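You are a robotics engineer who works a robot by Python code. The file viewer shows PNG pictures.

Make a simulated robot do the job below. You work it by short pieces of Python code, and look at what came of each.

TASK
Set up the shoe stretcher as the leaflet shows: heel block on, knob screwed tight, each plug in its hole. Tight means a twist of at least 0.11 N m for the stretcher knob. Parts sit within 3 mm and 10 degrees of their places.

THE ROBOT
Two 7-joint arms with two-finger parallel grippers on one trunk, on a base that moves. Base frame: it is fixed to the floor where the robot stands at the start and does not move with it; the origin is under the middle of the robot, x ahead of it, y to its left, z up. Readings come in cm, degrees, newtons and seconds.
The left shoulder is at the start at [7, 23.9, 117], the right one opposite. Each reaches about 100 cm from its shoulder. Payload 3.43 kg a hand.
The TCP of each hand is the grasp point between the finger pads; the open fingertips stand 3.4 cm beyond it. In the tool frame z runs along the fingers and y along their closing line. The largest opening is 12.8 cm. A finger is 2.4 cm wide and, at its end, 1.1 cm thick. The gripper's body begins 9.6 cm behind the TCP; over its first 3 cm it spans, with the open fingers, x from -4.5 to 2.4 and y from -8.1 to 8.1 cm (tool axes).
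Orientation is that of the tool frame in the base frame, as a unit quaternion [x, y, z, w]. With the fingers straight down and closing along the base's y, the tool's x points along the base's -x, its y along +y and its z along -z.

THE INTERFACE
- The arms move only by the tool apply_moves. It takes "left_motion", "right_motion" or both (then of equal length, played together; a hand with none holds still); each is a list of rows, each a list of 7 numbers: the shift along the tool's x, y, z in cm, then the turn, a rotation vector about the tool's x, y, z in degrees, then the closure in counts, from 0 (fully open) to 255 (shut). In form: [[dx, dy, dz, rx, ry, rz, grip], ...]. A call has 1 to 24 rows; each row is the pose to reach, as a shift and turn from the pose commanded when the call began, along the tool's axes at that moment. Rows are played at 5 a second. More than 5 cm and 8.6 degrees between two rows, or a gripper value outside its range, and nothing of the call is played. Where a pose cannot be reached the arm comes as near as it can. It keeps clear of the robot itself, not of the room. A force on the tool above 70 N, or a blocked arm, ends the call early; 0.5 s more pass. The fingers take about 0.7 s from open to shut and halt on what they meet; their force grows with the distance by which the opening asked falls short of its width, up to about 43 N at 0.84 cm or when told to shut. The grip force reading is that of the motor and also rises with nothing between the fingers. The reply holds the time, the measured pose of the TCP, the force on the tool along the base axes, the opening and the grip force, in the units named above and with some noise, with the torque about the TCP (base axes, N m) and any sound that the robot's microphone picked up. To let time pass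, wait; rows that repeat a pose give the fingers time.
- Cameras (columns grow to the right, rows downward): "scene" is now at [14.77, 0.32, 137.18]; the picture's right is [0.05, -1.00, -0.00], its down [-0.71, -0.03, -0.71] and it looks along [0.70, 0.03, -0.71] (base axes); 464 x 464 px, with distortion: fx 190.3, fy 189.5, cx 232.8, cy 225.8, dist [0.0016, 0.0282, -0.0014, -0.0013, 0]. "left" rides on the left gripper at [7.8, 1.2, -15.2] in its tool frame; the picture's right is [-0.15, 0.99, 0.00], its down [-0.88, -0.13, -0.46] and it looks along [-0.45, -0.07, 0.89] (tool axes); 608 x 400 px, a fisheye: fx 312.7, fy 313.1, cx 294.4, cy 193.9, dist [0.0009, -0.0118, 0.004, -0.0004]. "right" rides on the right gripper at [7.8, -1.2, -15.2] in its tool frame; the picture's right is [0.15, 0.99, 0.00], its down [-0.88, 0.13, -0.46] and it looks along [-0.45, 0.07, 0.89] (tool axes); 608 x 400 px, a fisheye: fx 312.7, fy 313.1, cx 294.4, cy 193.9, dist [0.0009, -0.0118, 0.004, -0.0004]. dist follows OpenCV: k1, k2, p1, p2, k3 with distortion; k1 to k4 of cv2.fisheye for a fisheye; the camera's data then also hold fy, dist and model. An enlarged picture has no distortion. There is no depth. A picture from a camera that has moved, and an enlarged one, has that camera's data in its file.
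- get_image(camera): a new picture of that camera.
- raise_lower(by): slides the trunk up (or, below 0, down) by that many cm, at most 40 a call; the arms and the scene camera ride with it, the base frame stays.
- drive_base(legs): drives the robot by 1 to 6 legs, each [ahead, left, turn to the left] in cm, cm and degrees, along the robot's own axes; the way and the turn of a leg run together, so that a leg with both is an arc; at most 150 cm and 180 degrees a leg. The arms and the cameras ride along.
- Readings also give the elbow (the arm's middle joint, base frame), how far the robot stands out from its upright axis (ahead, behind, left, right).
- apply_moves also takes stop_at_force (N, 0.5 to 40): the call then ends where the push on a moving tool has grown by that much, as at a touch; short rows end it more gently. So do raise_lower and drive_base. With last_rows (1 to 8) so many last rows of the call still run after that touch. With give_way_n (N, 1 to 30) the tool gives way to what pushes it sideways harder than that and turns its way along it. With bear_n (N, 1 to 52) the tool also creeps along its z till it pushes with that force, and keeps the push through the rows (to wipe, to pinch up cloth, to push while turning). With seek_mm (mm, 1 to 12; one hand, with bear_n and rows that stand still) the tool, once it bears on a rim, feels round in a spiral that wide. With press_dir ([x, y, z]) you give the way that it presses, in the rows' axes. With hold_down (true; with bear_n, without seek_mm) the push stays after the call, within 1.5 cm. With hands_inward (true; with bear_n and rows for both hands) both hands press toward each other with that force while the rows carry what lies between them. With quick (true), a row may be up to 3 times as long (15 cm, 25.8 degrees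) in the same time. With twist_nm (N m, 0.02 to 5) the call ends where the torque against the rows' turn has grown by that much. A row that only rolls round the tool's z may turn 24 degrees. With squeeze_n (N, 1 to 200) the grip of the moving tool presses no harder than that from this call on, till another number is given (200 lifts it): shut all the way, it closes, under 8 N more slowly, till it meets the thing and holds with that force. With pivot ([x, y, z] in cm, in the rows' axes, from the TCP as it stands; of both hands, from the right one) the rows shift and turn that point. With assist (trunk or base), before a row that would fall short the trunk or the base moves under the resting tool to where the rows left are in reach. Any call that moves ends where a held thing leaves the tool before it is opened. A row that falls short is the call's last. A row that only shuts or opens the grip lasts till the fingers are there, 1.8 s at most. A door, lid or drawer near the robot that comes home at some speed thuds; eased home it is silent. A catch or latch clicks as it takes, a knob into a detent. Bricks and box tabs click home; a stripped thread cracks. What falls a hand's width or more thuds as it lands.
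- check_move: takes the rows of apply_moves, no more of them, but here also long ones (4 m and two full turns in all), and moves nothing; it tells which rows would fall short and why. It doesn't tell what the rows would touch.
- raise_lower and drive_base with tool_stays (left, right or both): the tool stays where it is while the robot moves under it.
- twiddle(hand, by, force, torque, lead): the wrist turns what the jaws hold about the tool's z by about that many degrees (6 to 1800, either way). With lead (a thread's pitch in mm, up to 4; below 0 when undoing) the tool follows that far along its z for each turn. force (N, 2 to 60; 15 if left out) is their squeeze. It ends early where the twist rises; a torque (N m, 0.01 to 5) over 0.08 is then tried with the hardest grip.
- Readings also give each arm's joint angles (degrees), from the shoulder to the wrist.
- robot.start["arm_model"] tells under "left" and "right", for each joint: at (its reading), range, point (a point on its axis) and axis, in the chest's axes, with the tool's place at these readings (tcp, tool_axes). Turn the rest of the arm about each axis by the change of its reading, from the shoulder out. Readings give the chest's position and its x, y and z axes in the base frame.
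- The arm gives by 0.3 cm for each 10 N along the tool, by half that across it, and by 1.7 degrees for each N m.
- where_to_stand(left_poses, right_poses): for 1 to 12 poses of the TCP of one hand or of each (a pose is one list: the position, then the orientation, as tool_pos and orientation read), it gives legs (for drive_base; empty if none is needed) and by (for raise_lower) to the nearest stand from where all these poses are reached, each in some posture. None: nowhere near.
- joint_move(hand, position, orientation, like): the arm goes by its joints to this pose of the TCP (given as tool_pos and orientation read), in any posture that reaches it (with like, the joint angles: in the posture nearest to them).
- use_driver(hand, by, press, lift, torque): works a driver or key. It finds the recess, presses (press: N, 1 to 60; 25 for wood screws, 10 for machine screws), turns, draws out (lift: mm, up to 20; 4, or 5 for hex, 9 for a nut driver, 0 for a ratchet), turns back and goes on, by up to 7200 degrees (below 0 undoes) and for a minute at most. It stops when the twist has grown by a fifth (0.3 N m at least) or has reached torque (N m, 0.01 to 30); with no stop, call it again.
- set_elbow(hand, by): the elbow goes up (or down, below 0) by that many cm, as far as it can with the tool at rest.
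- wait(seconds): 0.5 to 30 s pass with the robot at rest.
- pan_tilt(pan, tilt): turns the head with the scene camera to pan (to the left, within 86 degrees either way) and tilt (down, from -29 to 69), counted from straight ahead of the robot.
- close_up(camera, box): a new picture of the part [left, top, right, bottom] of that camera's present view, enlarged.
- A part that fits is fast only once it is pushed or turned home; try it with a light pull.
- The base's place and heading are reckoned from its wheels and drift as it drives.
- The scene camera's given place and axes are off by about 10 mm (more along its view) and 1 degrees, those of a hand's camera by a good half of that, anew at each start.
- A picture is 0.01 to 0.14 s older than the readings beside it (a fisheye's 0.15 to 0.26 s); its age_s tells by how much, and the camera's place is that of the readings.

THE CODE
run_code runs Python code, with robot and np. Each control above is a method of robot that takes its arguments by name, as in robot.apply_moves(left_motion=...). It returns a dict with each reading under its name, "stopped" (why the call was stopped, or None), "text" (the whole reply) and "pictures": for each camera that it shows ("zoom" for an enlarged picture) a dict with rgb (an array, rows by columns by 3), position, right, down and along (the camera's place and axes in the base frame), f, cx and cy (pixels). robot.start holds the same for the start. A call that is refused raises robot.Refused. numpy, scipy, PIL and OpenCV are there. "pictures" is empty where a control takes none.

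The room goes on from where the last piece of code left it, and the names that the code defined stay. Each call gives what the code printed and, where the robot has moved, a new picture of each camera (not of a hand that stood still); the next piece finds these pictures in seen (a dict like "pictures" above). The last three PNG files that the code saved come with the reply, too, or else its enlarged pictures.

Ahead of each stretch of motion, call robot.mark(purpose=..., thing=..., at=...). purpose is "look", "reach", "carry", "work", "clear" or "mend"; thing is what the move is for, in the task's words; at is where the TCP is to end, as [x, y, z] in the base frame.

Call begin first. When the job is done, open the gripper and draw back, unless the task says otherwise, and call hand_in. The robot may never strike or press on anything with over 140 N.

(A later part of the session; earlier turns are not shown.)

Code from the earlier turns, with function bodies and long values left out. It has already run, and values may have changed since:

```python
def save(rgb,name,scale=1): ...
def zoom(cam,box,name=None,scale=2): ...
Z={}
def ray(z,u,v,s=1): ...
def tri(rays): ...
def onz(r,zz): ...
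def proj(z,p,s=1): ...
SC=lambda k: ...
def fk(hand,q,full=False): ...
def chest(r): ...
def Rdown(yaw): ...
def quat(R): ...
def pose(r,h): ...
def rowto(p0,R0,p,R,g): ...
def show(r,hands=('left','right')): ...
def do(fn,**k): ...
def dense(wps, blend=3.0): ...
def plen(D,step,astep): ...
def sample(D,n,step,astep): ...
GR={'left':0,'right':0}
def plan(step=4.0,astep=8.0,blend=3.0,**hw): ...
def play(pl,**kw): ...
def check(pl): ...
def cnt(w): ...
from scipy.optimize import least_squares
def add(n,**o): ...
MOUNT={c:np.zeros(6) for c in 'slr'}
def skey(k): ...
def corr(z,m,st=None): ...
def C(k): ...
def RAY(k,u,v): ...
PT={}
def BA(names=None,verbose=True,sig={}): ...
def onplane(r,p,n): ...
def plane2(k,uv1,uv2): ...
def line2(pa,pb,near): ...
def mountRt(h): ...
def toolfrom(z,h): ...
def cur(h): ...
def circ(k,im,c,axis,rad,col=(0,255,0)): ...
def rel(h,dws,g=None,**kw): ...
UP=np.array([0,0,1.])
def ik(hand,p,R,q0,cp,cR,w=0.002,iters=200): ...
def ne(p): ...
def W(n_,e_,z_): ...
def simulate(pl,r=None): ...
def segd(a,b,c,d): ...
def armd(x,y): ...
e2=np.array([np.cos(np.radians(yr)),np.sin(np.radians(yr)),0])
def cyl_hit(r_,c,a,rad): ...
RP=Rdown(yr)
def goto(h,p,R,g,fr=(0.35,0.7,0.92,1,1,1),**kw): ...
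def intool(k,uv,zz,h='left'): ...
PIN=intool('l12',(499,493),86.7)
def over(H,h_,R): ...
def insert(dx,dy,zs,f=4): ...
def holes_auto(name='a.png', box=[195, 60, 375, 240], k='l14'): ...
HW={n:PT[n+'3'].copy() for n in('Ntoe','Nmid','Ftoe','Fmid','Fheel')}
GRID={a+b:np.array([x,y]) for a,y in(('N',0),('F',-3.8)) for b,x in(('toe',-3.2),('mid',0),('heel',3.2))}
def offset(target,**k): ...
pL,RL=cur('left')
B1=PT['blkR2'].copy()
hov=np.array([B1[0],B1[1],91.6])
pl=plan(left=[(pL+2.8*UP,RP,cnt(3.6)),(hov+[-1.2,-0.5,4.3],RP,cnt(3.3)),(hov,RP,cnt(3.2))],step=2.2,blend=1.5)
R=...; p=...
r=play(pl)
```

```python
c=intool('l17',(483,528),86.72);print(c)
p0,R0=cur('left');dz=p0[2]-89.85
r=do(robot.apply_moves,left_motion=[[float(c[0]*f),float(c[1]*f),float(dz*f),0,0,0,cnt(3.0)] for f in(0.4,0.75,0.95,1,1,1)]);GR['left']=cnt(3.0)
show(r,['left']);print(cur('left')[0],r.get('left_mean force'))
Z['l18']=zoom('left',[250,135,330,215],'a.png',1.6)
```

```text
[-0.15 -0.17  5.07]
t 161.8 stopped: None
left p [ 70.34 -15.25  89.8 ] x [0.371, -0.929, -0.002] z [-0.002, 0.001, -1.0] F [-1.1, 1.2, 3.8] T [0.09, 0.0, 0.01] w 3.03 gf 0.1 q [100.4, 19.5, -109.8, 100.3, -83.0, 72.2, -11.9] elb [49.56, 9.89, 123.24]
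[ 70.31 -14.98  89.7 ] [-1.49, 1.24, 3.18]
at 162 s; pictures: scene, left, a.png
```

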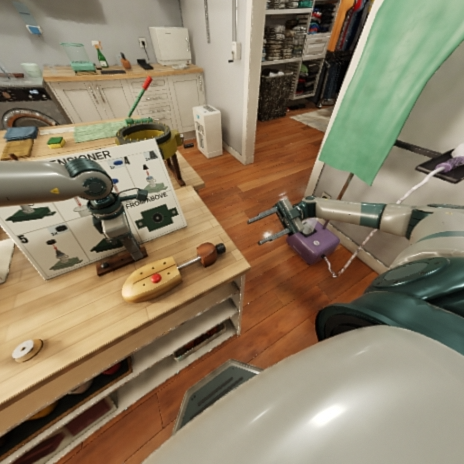

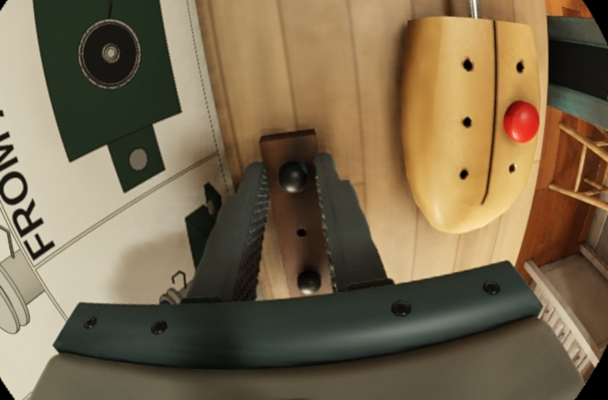

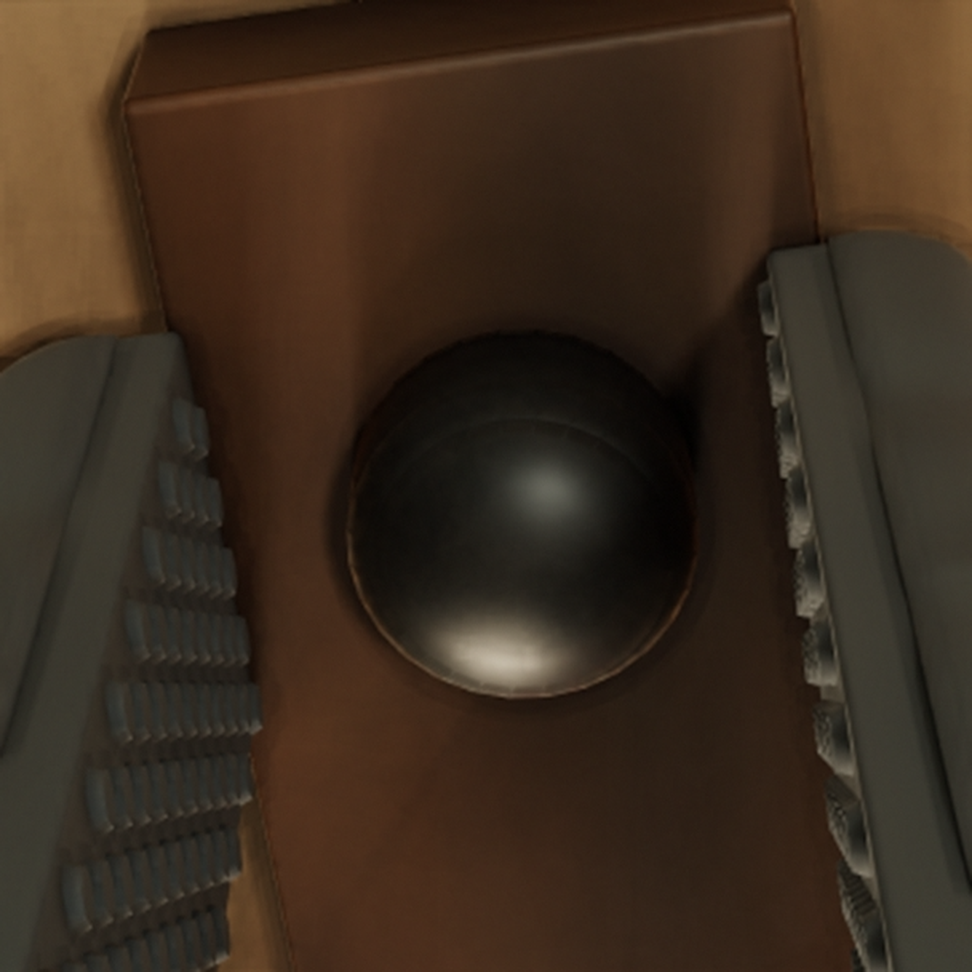

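```python
a=intool('l18',(127,106),86.25);b=intool('l18',(792,19),86.25);print(a,b,np.linalg.norm(a-b))
print('holder width',np.linalg.norm(PT['holderNR']-PT['holderFR']),np.linalg.norm(PT['holderNL']-PT['holderFL']),np.linalg.norm(PT['hNL2']-PT['hFL2']),np.linalg.norm(PT['hNR2']-PT['hFR2']))
Z['l19']=zoom('left',[450,50,560,200],'a.png',1.6)
Z['s34']=zoom('scene',[135,255,175,295],None)
```

```text
[ 2.46 -1.67  3.45] [2.43 1.86 3.45] 3.5334937542081324
holder width 3.5065090344068603 3.5281903250494238 3.5645590647437637 3.5619719010443416
at 162 s; pictures: a.png
```

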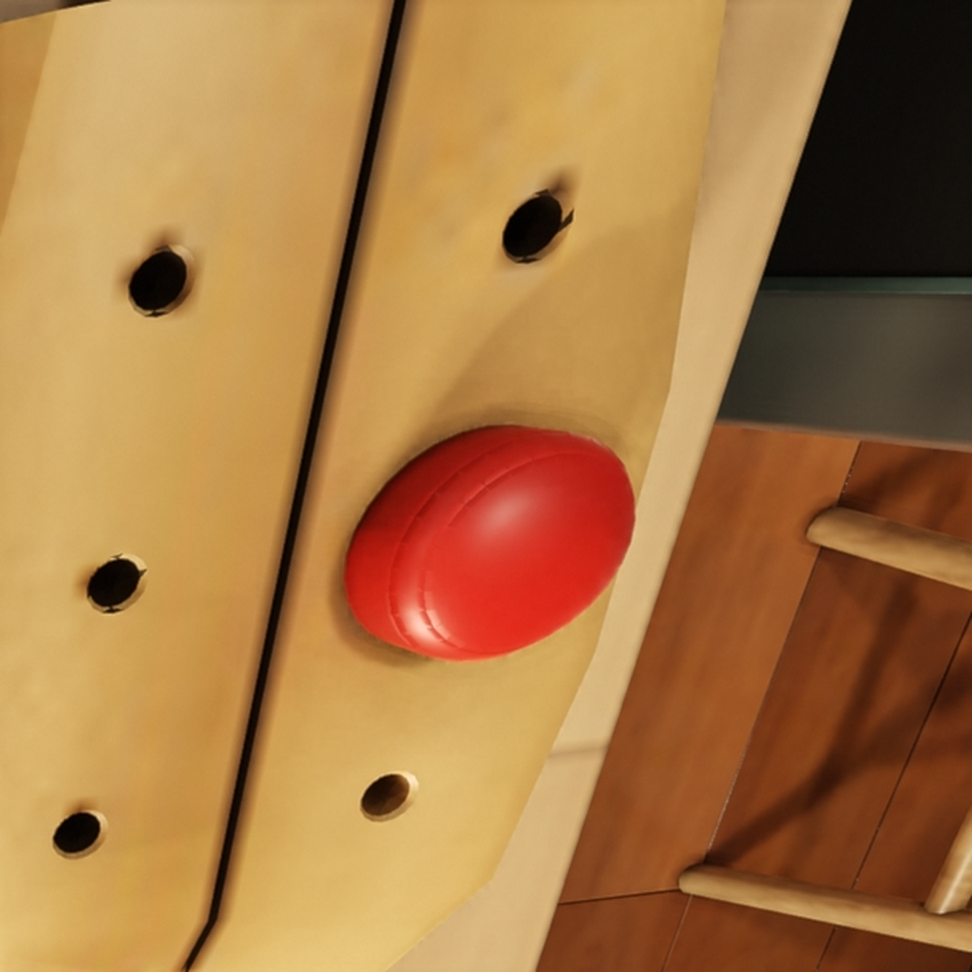

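```python
def ringfit(k,uvs,c,r0,h0):
    z=corr(Z[k],MOUNT[k[0]])
    f=lambda x:[np.linalg.norm((onz(ray(z,*uv,SC(k)),c[2]+x[1])-c)[:2])-x[0] for uv in uvs]
    s=least_squares(f,[r0,h0]);return s.x,np.abs(s.fun).max().round(3)
z=corr(Z['l19'],MOUNT['l']);w=lambda uv,zz:onz(ray(z,*uv,1.6),zz)
for zz in (89.5,89.6,89.7): print(zz,np.linalg.norm(w((538,226),zz)-w((389,796),zz)),np.linalg.norm(w((161,281),zz)-w((79,833),zz)))
c=(w((538,226),89.6)+w((389,796),89.6))/2
print('base',ringfit('l19',[(345,575),(352,540),(360,522),(385,485),(352,607),(365,628),(385,643),(420,452),(455,435)],c,1.1,0))
print('wide',ringfit('l19',[(390,600),(393,570),(402,545),(432,495),(480,450),(400,635),(520,433)],c,1.25,0.5))
print('upper',ringfit('l19',[(424,595),(430,560),(448,525),(480,488),(520,460),(560,448),(430,622),(445,645)],c,1.1,0.8))
```

```text
89.5 6.387587787339205 6.3725303476322
89.6 6.345934917435683 6.33097566590206
89.7 6.304282047532156 6.2894209841719215
base (array([1.25, 0.08]), np.float64(0.015))
wide (array([1.33, 0.85]), np.float64(0.037))
upper (array([1.12, 1.06]), np.float64(0.019))
at 162 s; pictures: none, as the robot has not moved
```

```python
c=intool('l18',(521,513),86.72);print(c)
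row=[float(c[0]),float(c[1]),-0.36,0,0,0]
r=do(robot.apply_moves,left_motion=[row+[cnt(3.0)],row+[cnt(2.7)],row+[255],row+[255]],squeeze_n=18);GR['left']=255
show(r,['left']);print(cur('left')[0],r.get('left_mean force'))
Z['l20']=zoom('left',[250,135,330,215],'a.png',1.6)
```

```text
[0.05 0.09 2.98]
t 163.3 stopped: None
left p [ 70.26 -15.25  90.15] x [0.371, -0.929, -0.004] z [-0.002, 0.004, -1.0] F [0.5, -0.6, 0.1] T [0.04, 0.0, -0.04] w 1.79 gf 16.0 q [100.7, 19.4, -109.7, 100.4, -82.8, 72.5, -11.7] elb [49.41, 9.74, 123.86]
[ 70.18 -15.2   90.12] [0.04, 0.0, 0.04]
at 163 s; pictures: scene, left, a.png
```

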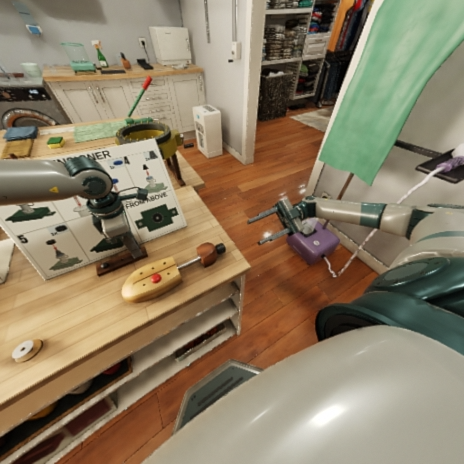

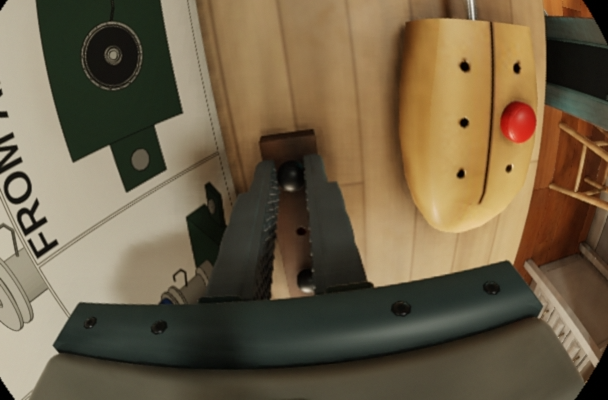

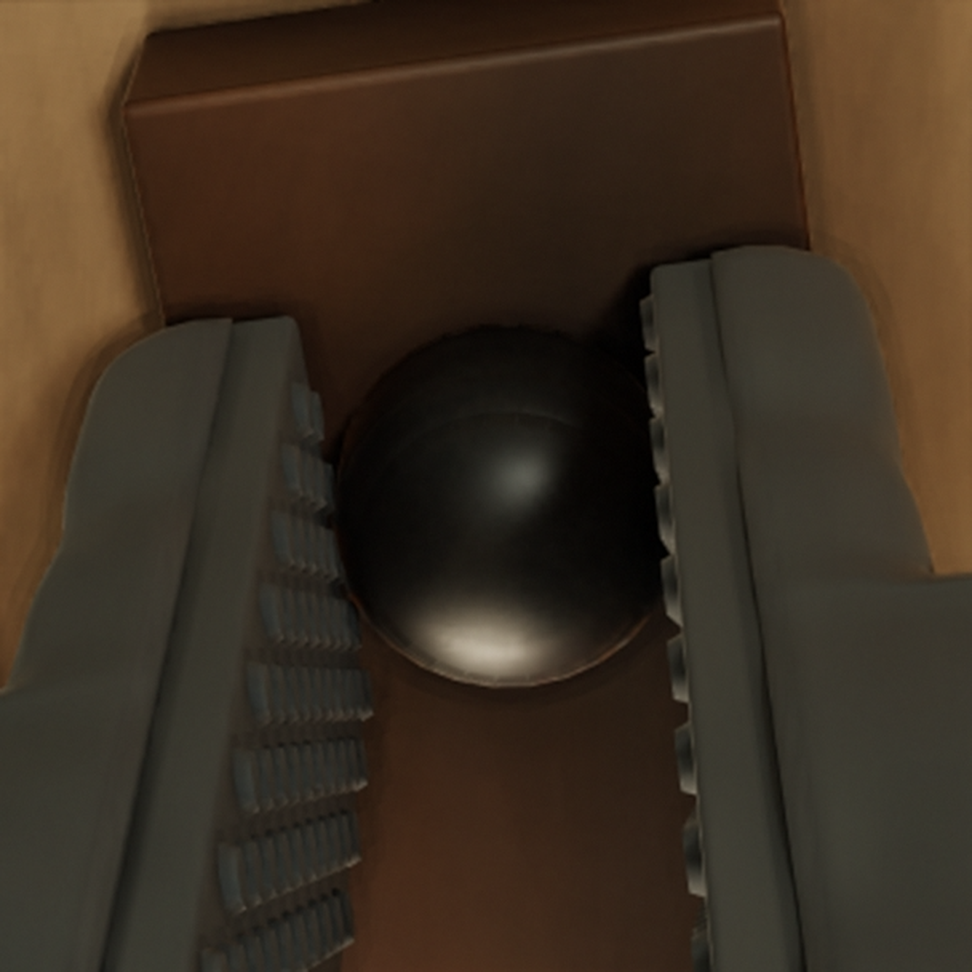

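```python
PIN=intool('l20',(503,506),86.72);print(PIN)
for n in HW: HW[n]=HW[n]-0.1*e2
HW.pop('Nmid')
def carry(target,h_=1.55):
    pL,RG=cur('left');H=HW[target].copy();H[2]=89.6
    tgt=over(H,h_,RG)
    robot.mark(purpose='carry',thing='black plug',at=over(H,0,RG).tolist())
    pre=[(pL+z_*UP,RG,255) for z_ in (0.3,0.8,1.6)]
    D=dense([(pL+1.6*UP,RG,255),(pL+6.6*UP,RG,255),(tgt+1.5*UP,RG,255),(tgt,RG,255)],1.6)
    s=sample(D,10,2.5,8)
    r=play({'left':pre+s+[s[-1]]*3});show(r,['left']);p,R=cur('left');print(p,(p+R@PIN)[2]-0.5-89.6);return r
r=carry('Fheel')
d=offset('Fheel',box=[225,90,405,270])
Z['l21']=zoom('left',[250,135,330,215],'b.png',1.6)
```

```text
[-0.08 -0.03  3.4 ]
t 166.6 stopped: None
left p [ 63.22 -25.03  95.13] x [0.368, -0.93, 0.001] z [-0.001, -0.002, -1.0] F [0.9, -0.4, -0.4] T [0.02, -0.01, -0.02] w 1.79 gf 16.2 q [106.7, 13.1, -106.1, 113.3, -79.3, 72.4, 6.4] elb [51.33, 5.46, 128.4]
[ 63.05 -24.86  95.05] 1.5479125282992072
{'Nheel': [0.0, 0.0]} offset [-0.06  0.08]
at 167 s; pictures: scene, left, a.png, b.png
```

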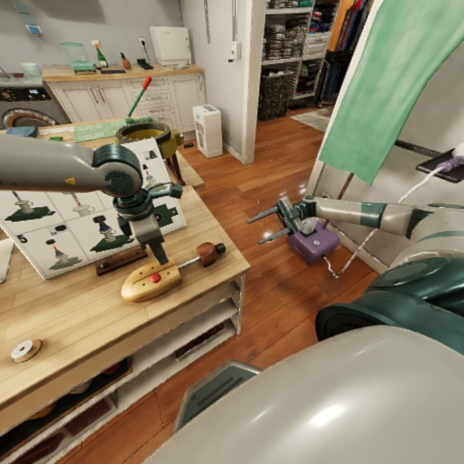

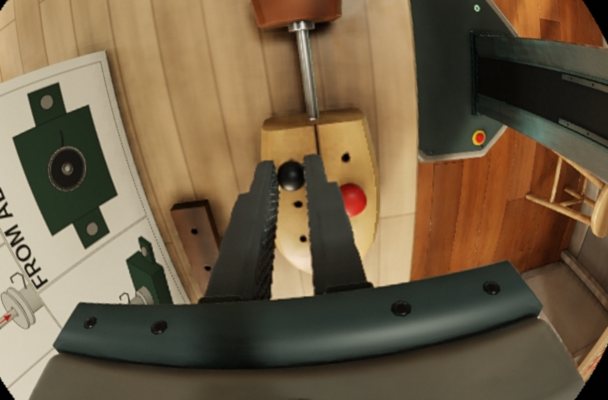

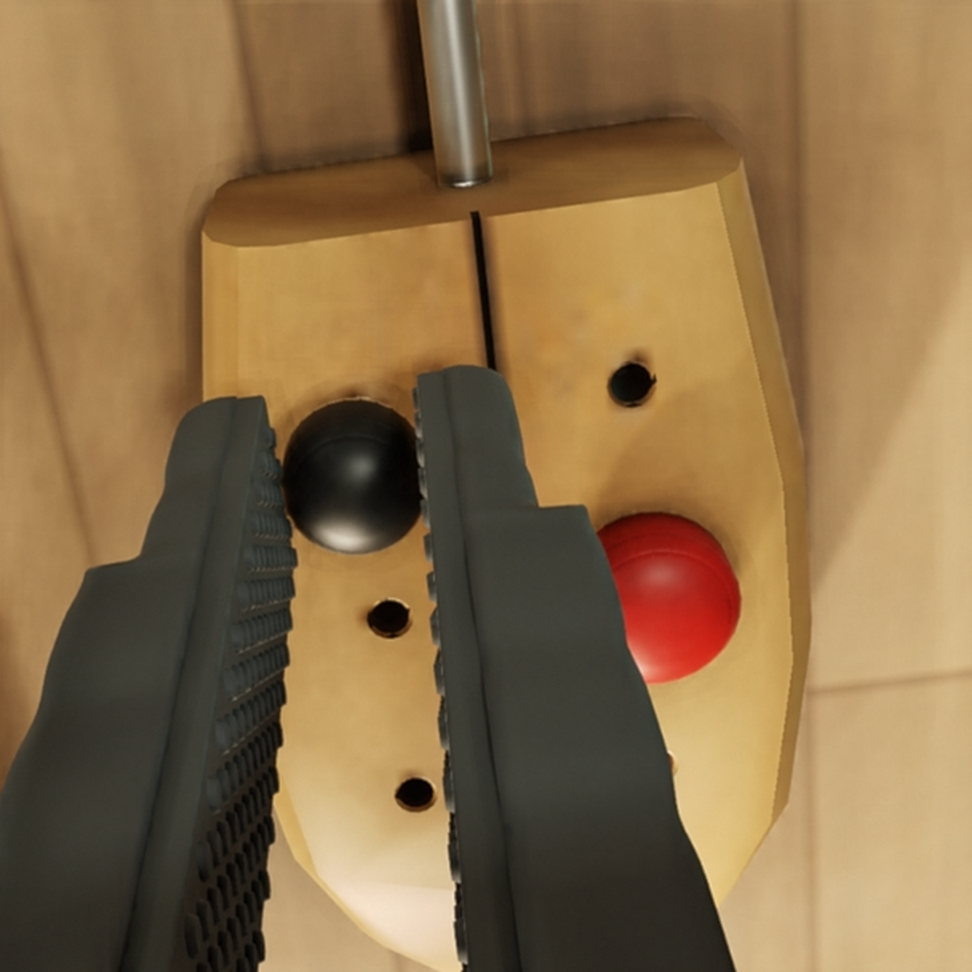

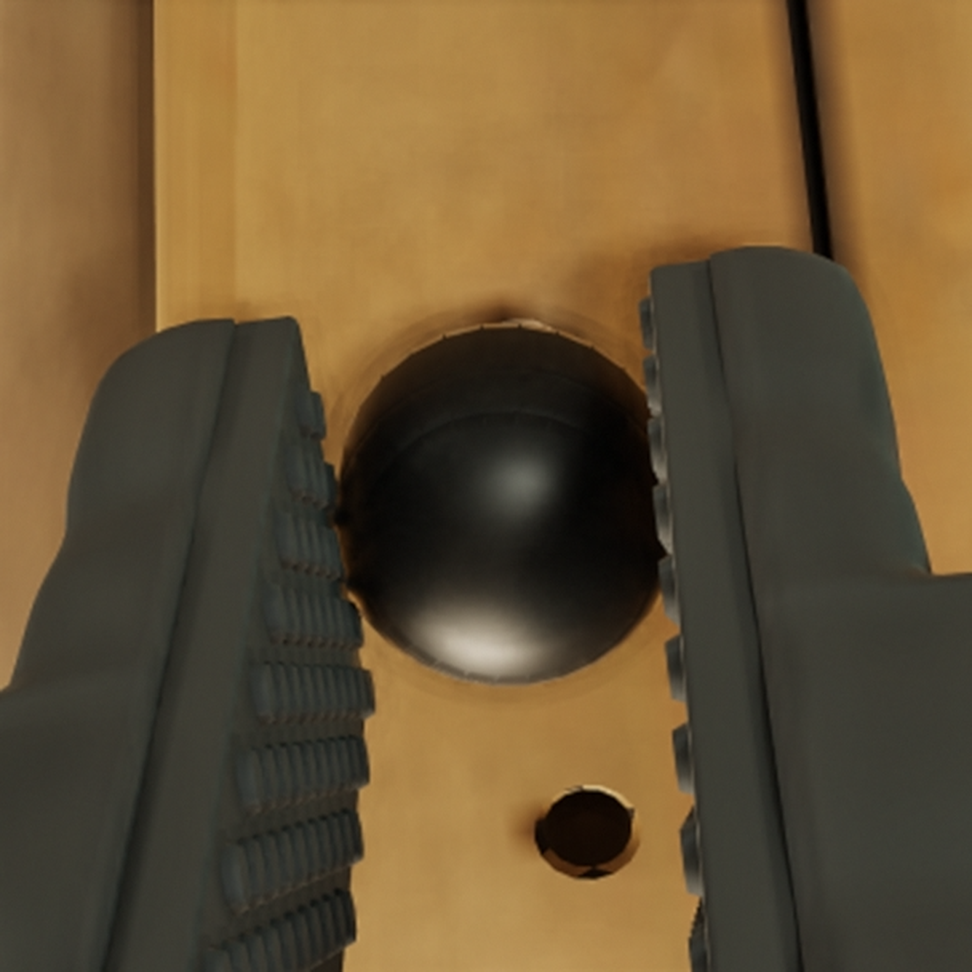

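```python
def man(k,obs,target,zz=89.58):
    o={n:intool(k,uv,zz) for n,uv in obs.items()};A=np.array([GRID[n] for n in o]);B=np.array([o[n][:2] for n in o])
    a=A-A.mean(0);b=B-B.mean(0);th=np.arctan2((a[:,0]*b[:,1]-a[:,1]*b[:,0]).sum(),(a*b).sum());sc_=np.sqrt((b*b).sum()/(a*a).sum())
    R2=np.array([[np.cos(th),-np.sin(th)],[np.sin(th),np.cos(th)]]);m=B.mean(0)+sc_*R2@(GRID[target]-A.mean(0))
    print('scale',round(sc_,4),'yaw',round(np.degrees(th),2),'offset',m-PIN[:2]);return m-PIN[:2]
d=man('l14',dict(Fmid=(389,618),Ftoe=(416,794),Nheel=(632,384)),'Fheel')
r=do(robot.apply_moves,left_motion=[[float(d[0]),float(d[1]),z_,0,0,0,255] for z_ in(0.25,0.4,0.4,0.4)]);p,R=cur('left');print(p,(p+R@PIN)[2]-0.5-89.6,r.get('left_mean force'))
d=offset('Fheel',box=[225,90,405,270])
```

```text
scale 1.001 yaw 0.28 offset [-0.02  0.09]
[ 63.12 -24.89  94.63] 1.129066079182266 [-0.28, -0.66, -0.26]
{'Nheel': [0.0, 0.0]} offset [0.03 0.08]
at 168 s; pictures: scene, left, a.png
```

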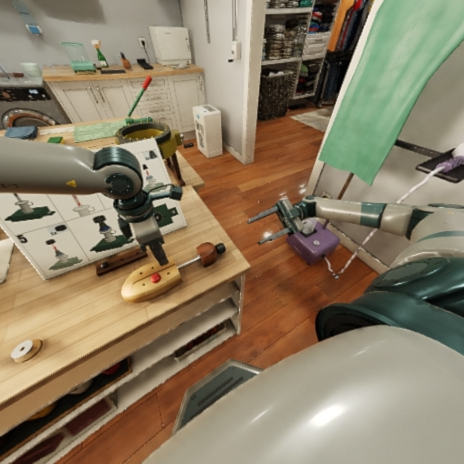

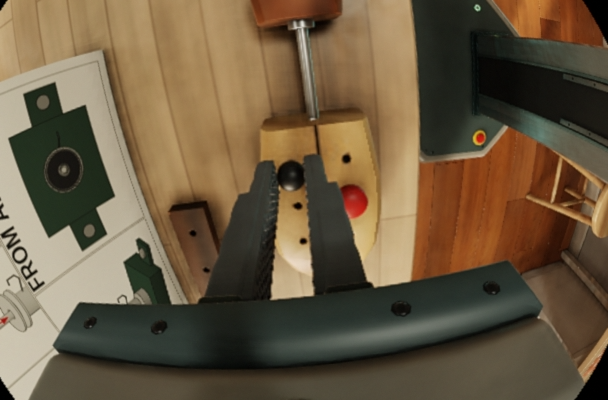

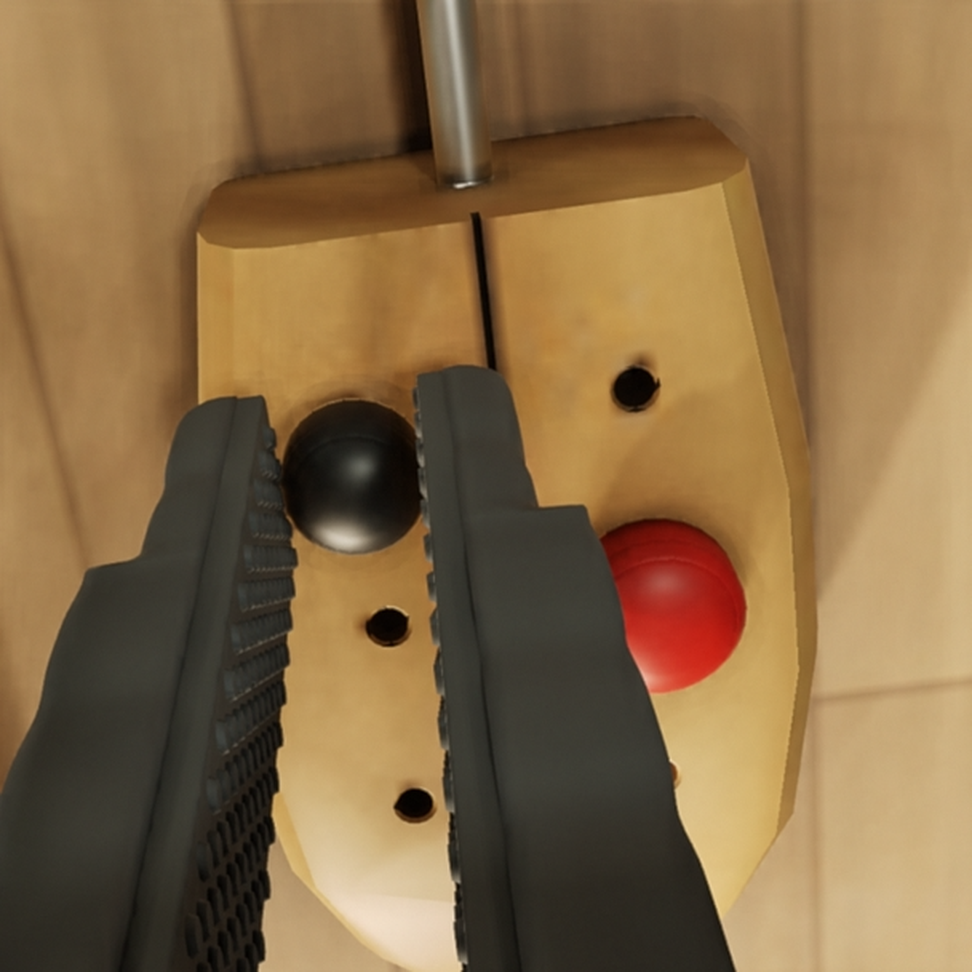

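```python
d=man('l14',dict(Fmid=(388,626),Ftoe=(415,805),Nheel=(635,388)),'Fheel')
robot.mark(purpose='work',thing='black plug',at=(cur('left')[0]-1.15*UP).tolist())
r=insert(0.7*d[0],0.8*d[1],[0.03,0.15,0.3,0.45,0.6,0.75,0.9,1.02,1.14,1.26,1.36],f=5)
d=offset('Fheel',box=[225,90,405,270])
Z['s31']=zoom('scene',[140,250,180,290],'b.png')
```

```text
scale 1.0023 yaw 0.25 offset [0.08 0.07]
t 170.0 stopped: None
left p [ 63.04 -24.98  93.3 ] x [0.371, -0.929, 0.001] z [-0.001, -0.002, -1.0] F [1.6, 0.5, 1.6] T [0.04, 0.01, -0.03] w 1.79 gf 16.4 q [105.2, 12.9, -107.1, 113.5, -81.3, 71.5, 7.2] elb [51.56, 5.64, 127.07]
F [0.0, 0.1, 1.9] p [ 63.04 -25.03  93.33] base above top -0.17250811219795992
{'Fmid': [-0.01, -0.01], 'Nheel': [0.01, 0.01]} offset [-0.01 -0.01]
at 171 s; pictures: scene, left, a.png, b.png
```

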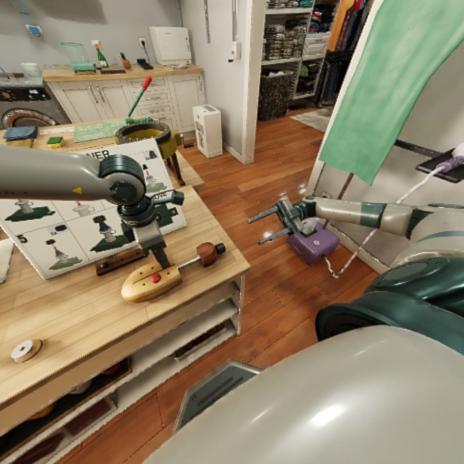

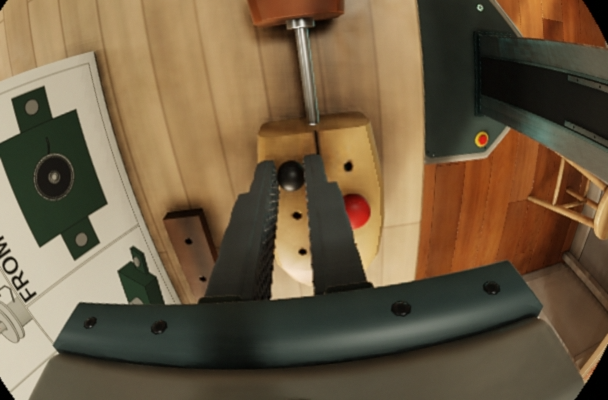

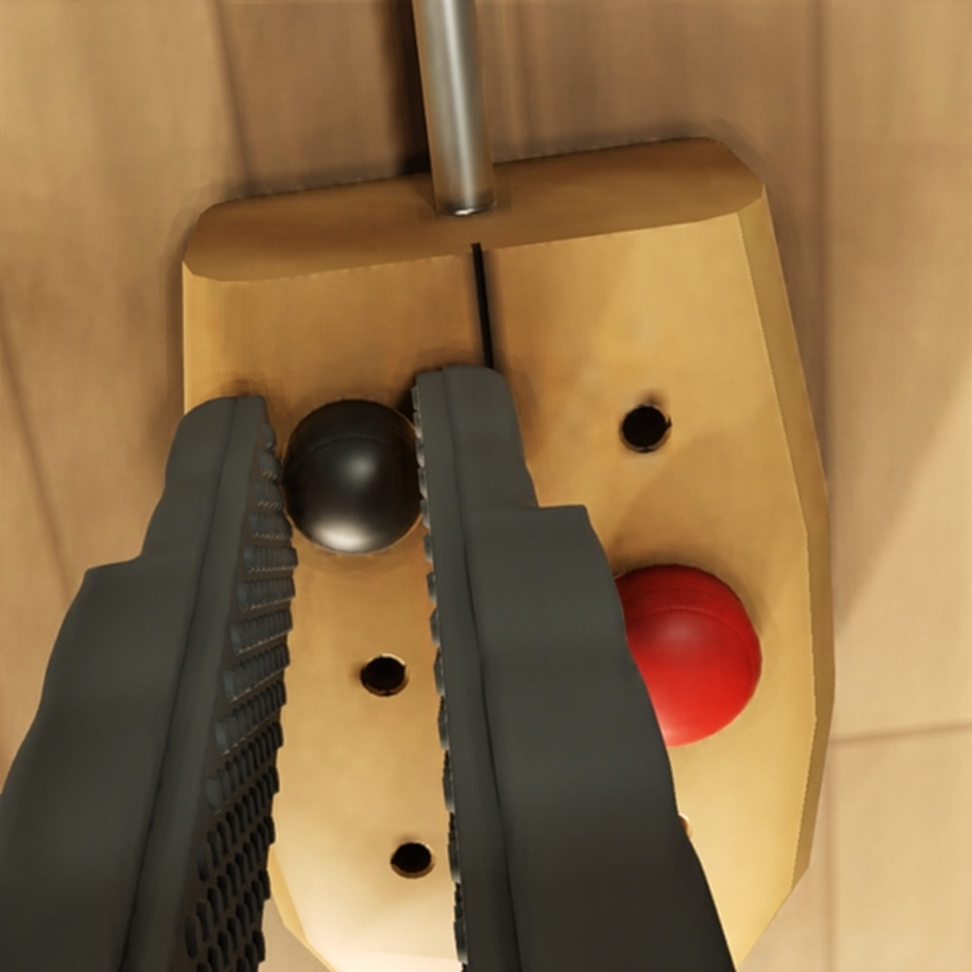

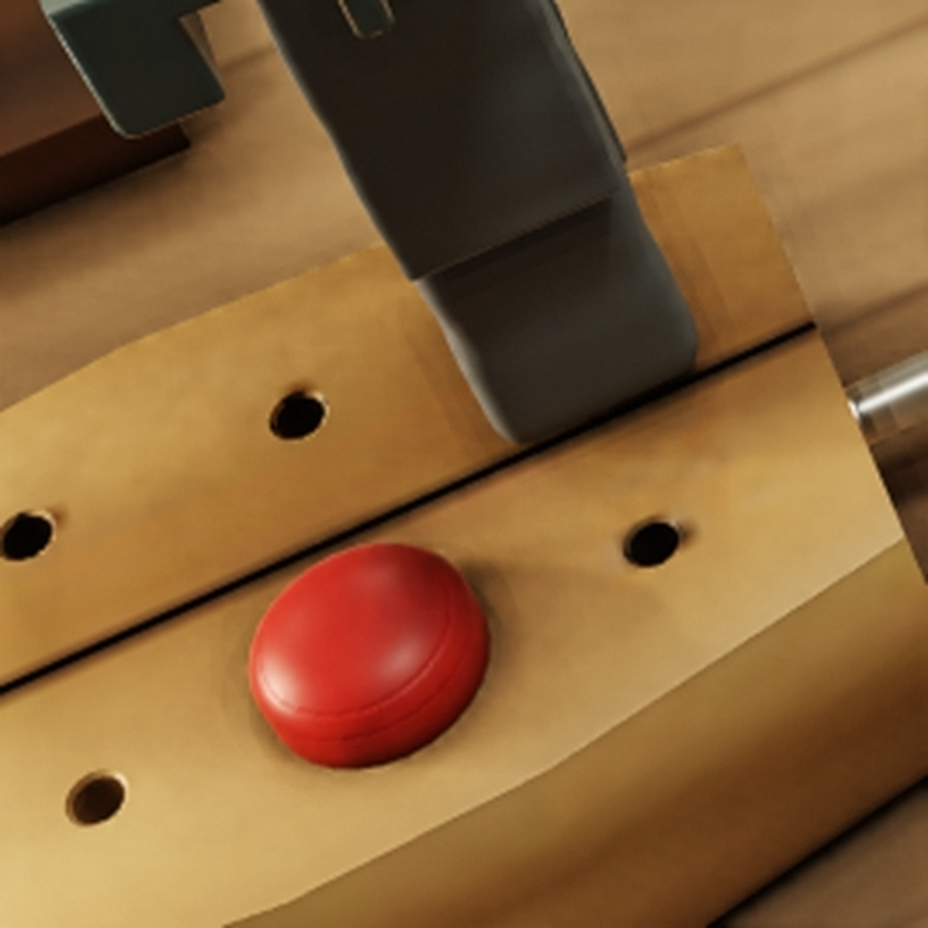

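```python
r=do(robot.apply_moves,left_motion=[[0,0,0.05,0,0,0,255]]*5,bear_n=15,squeeze_n=25);print([l for l in r['text'].split('\n') if not l.startswith(('left','right','chest'))]);p,R=cur('left');print(r.get('left_mean force'),r['left_ft_force'],p,(p+R@PIN)[2]-0.5-89.6)
up=0.034*r['left_ft_force'][2]+0.25
r=do(robot.apply_moves,left_motion=[[0,0,-up*f,0,0,0,255] for f in(0.5,0.8,1,1,1,1)]);p,R=cur('left');print(up,r.get('left_mean force'),p,(p+R@PIN)[2]-0.5-89.6)
d=offset('Fheel',box=[225,90,405,270])
Z['s31']=zoom('scene',[140,250,180,290],'b.png')
```

```text
['time: 171.7', 'trunk travel left (down, up): [-65.0, 29.0]', 'robot x, y, heading: [18.18, -40.63, 22.0]', 'stands out: [56.2, 29.9, 37.4, 70.7]', 'head pan, tilt: [-29.9, 46.9]']
[-0.85, 1.92, 13.91] [-1.0, 2.6, 15.5] [ 63.04 -24.86  93.33] -0.16389123998045818
0.777 [-0.05, -0.1, -0.05] [ 63.07 -24.96  93.57] 0.07616100482289312
{'Nheel': [0.0, 0.0]} offset [-0.11  0.05]
at 173 s; pictures: scene, a.png, b.png
```

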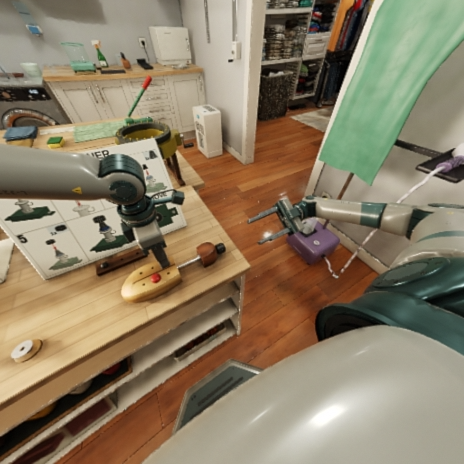

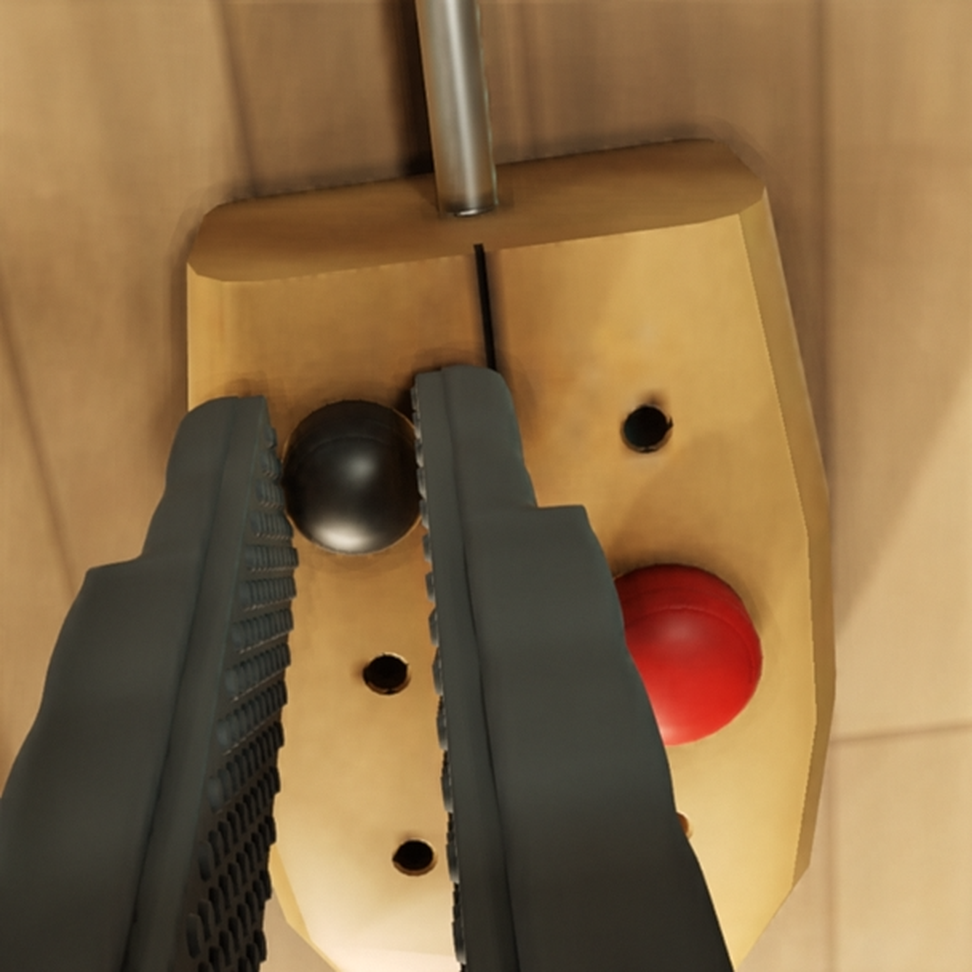

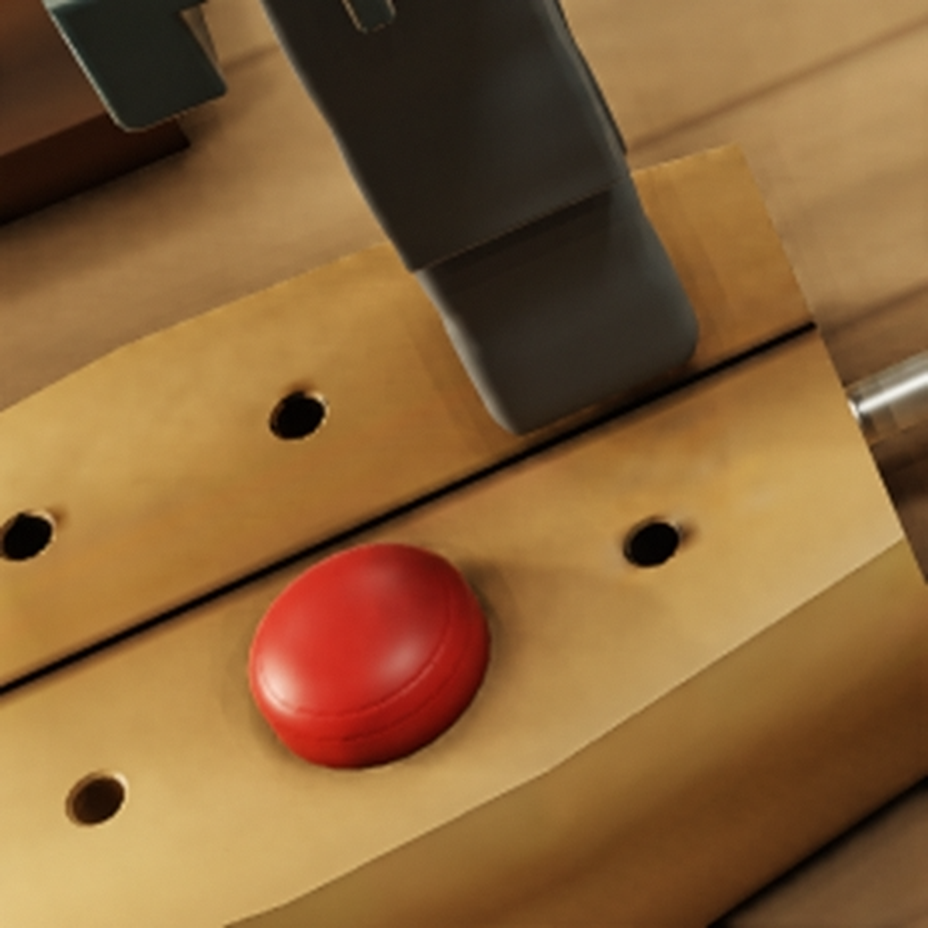

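```python
r=do(robot.apply_moves,left_motion=[[-0.02,0,z_,0,0,0,255] for z_ in(0.15,0.28,0.3)]);print(r['left_ft_force'],cur('left')[0])
pL,RL=cur('left')
robot.mark(purpose='clear',thing='black plug',at=(pL+3*UP).tolist())
r=do(robot.apply_moves,left_motion=[[0,0,0,0,0,0,cnt(2.9)]]);GR['left']=cnt(2.9)
B2=PT['blkL2'].copy()
robot.mark(purpose='reach',thing='second black plug',at=[B2[0],B2[1],90.1])
hov=np.array([B2[0],B2[1],91.6])
pl=plan(left=[(pL+2.8*UP,RP,cnt(2.9)),(hov+[-0.5,-1.2,4.0],RP,cnt(3.2)),(hov,RP,cnt(3.2))],step=2.6,blend=1.5)
pl['left']+=[pl['left'][-1]]*2
for p,R,g in pl['left']: print(ne(p))
r=play(pl);show(r,['left']);print(ne(cur('left')[0]))
Z['l22']=zoom('left',[250,125,330,205],'a.png',1.6)
Z['s33']=zoom('scene',[135,250,175,290],'b.png')
```

```text
[-0.6, 0.4, 2.8] [ 63.01 -24.83  93.25]
[49.84 45.9  94.56]
[50.66 44.58 96.01]
[51.92 42.57 95.95]
[53.18 40.56 95.89]
[54.44 38.55 95.83]
[55.7  36.53 95.76]
[56.96 34.52 95.7 ]
[58.23 32.51 95.64]
[59.29 30.96 94.42]
[59.7  30.53 92.62]
[59.93 30.29 91.6 ]
[59.93 30.29 91.6 ]
[59.93 30.29 91.6 ]
t 177.1 stopped: None
left p [66.83 -6.72 91.6 ] x [0.371, -0.929, -0.002] z [-0.002, 0.001, -1.0] F [0.4, -0.3, -0.2] T [0.01, -0.02, -0.03] w 3.2 gf 0.0 q [102.3, 31.2, -109.9, 106.1, -83.5, 74.3, -17.7] elb [43.62, 16.16, 124.08]
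[59.92 30.12 91.58]
at 177 s; pictures: scene, left, a.png, b.png
```

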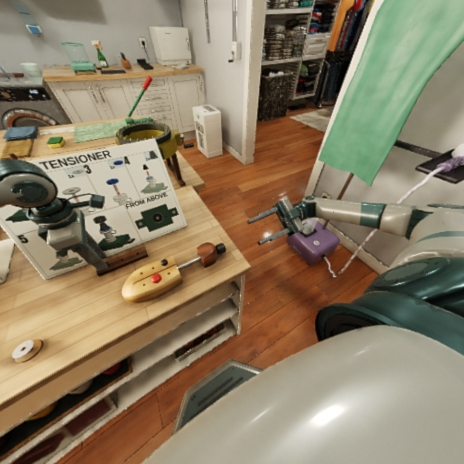

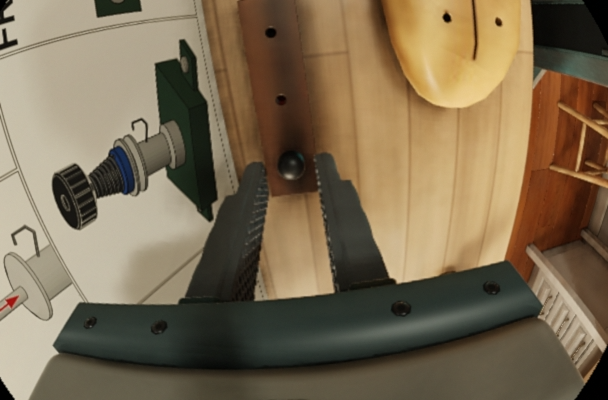

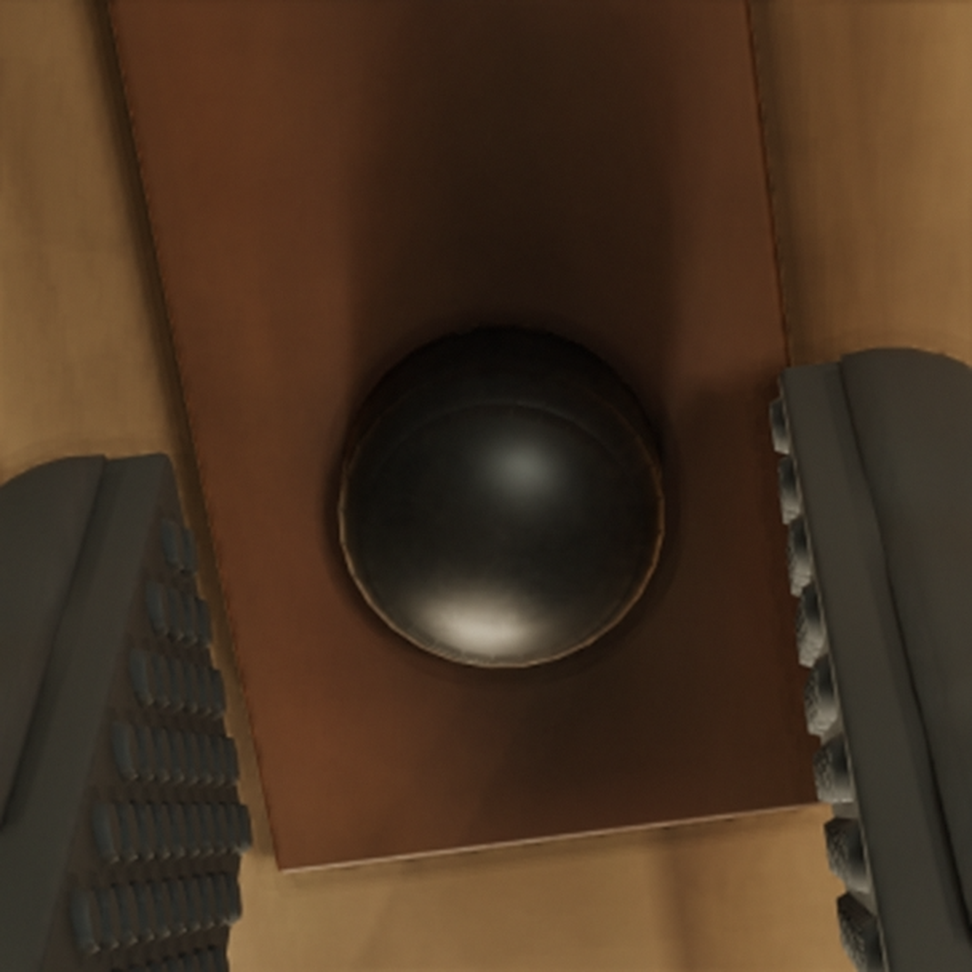

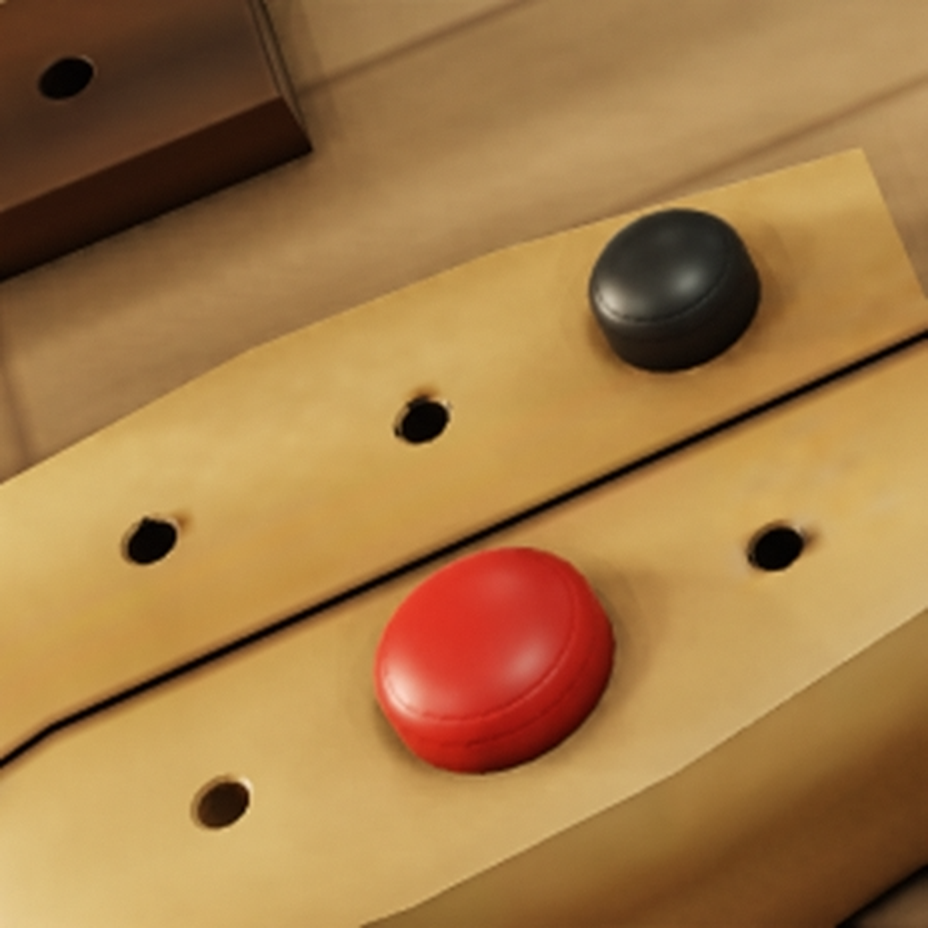

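```python
c=intool('l22',(501,496),86.72);print(c)
p0,R0=cur('left');dz=p0[2]-90.1
rows=[[float(c[0]*f),float(c[1]*f),float(dz*f),0,0,0,cnt(w_)] for f,w_ in((0.4,3.1),(0.75,3.0),(0.95,2.9),(1,2.8),(1,2.7))]
rows+=[rows[-1][:6]+[255]]*2
r=do(robot.apply_moves,left_motion=rows,squeeze_n=18);GR['left']=255
show(r,['left']);print(cur('left')[0],r.get('left_mean force'))
Z['l23']=zoom('left',[250,135,330,215],'a.png',1.6)
```

```text
[ 0.12 -0.02  4.86]
t 179.7 stopped: None
left p [67.05 -6.85 90.12] x [0.371, -0.929, 0.003] z [-0.003, -0.005, -1.0] F [-0.2, 0.0, 1.5] T [-0.01, -0.03, 0.01] w 1.75 gf 15.5 q [101.3, 30.7, -110.9, 105.6, -84.4, 72.8, -17.7] elb [43.67, 15.92, 123.09]
[66.93 -6.77 90.08] [-0.06, 0.07, 0.4]
at 180 s; pictures: scene, left, a.png
```

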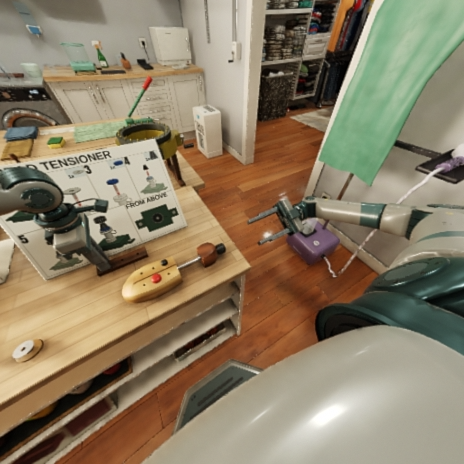

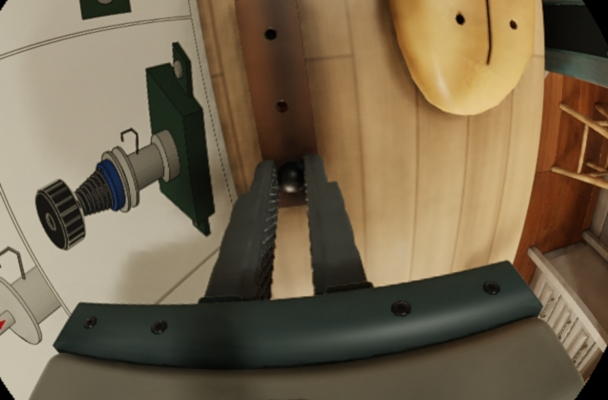

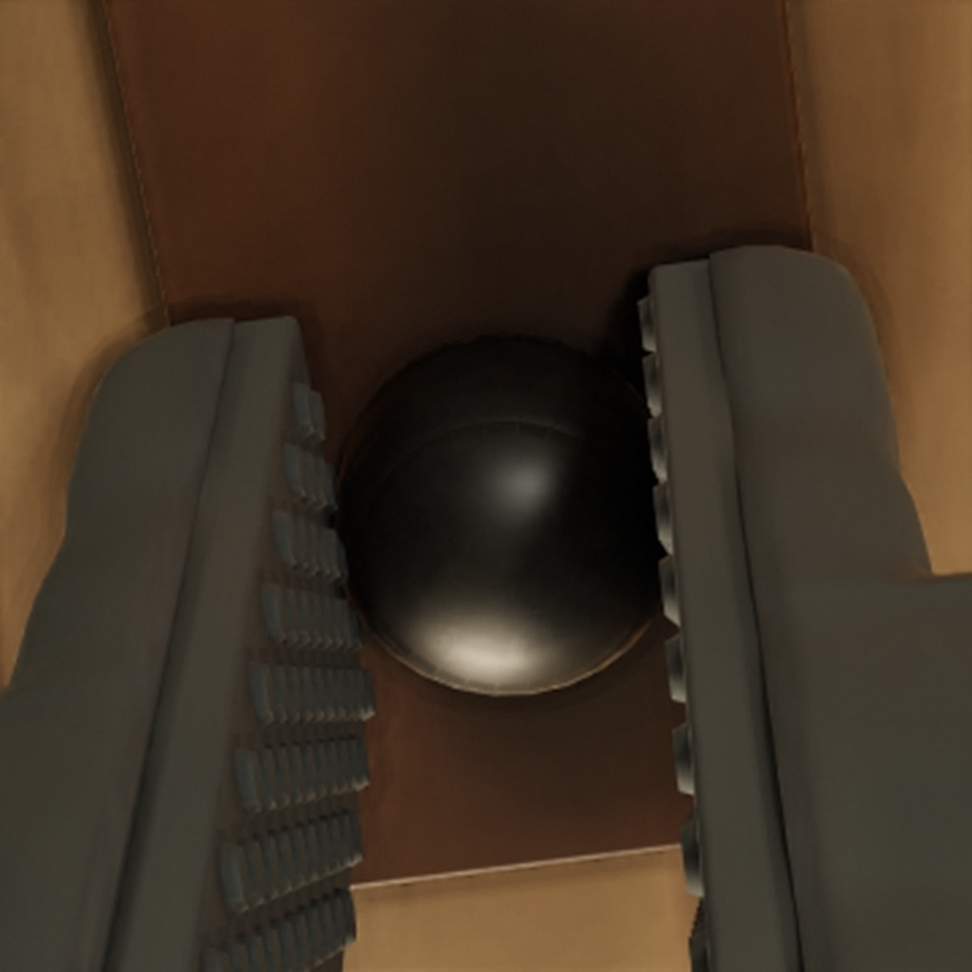

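```python
PIN=intool('l23',(504,515),86.72);print(PIN)
HW.pop('Fheel')
r=carry('Ftoe',1.3)
d=offset('Ftoe',box=[225,50,405,230])
Z['l21']=zoom('left',[250,135,330,215],'b.png',1.6)
```

```text
[-0.12 -0.03  3.36]
t 183.0 stopped: None
left p [ 60.81 -19.16  94.68] x [0.371, -0.929, 0.003] z [-0.003, -0.005, -1.0] F [-0.3, -0.1, 0.3] T [-0.01, -0.01, -0.01] w 1.75 gf 15.0 q [107.3, 21.7, -107.6, 119.5, -81.0, 72.5, 4.0] elb [47.62, 10.87, 127.68]
[ 60.61 -18.98  94.64] 1.17631999178829
{'Ntoe': [0.03, -0.01], 'Fmid': [-0.0, 0.01], 'Nheel': [-0.02, 0.0]} offset [ 0.07 -0.03]
at 183 s; pictures: scene, left, a.png, b.png
```

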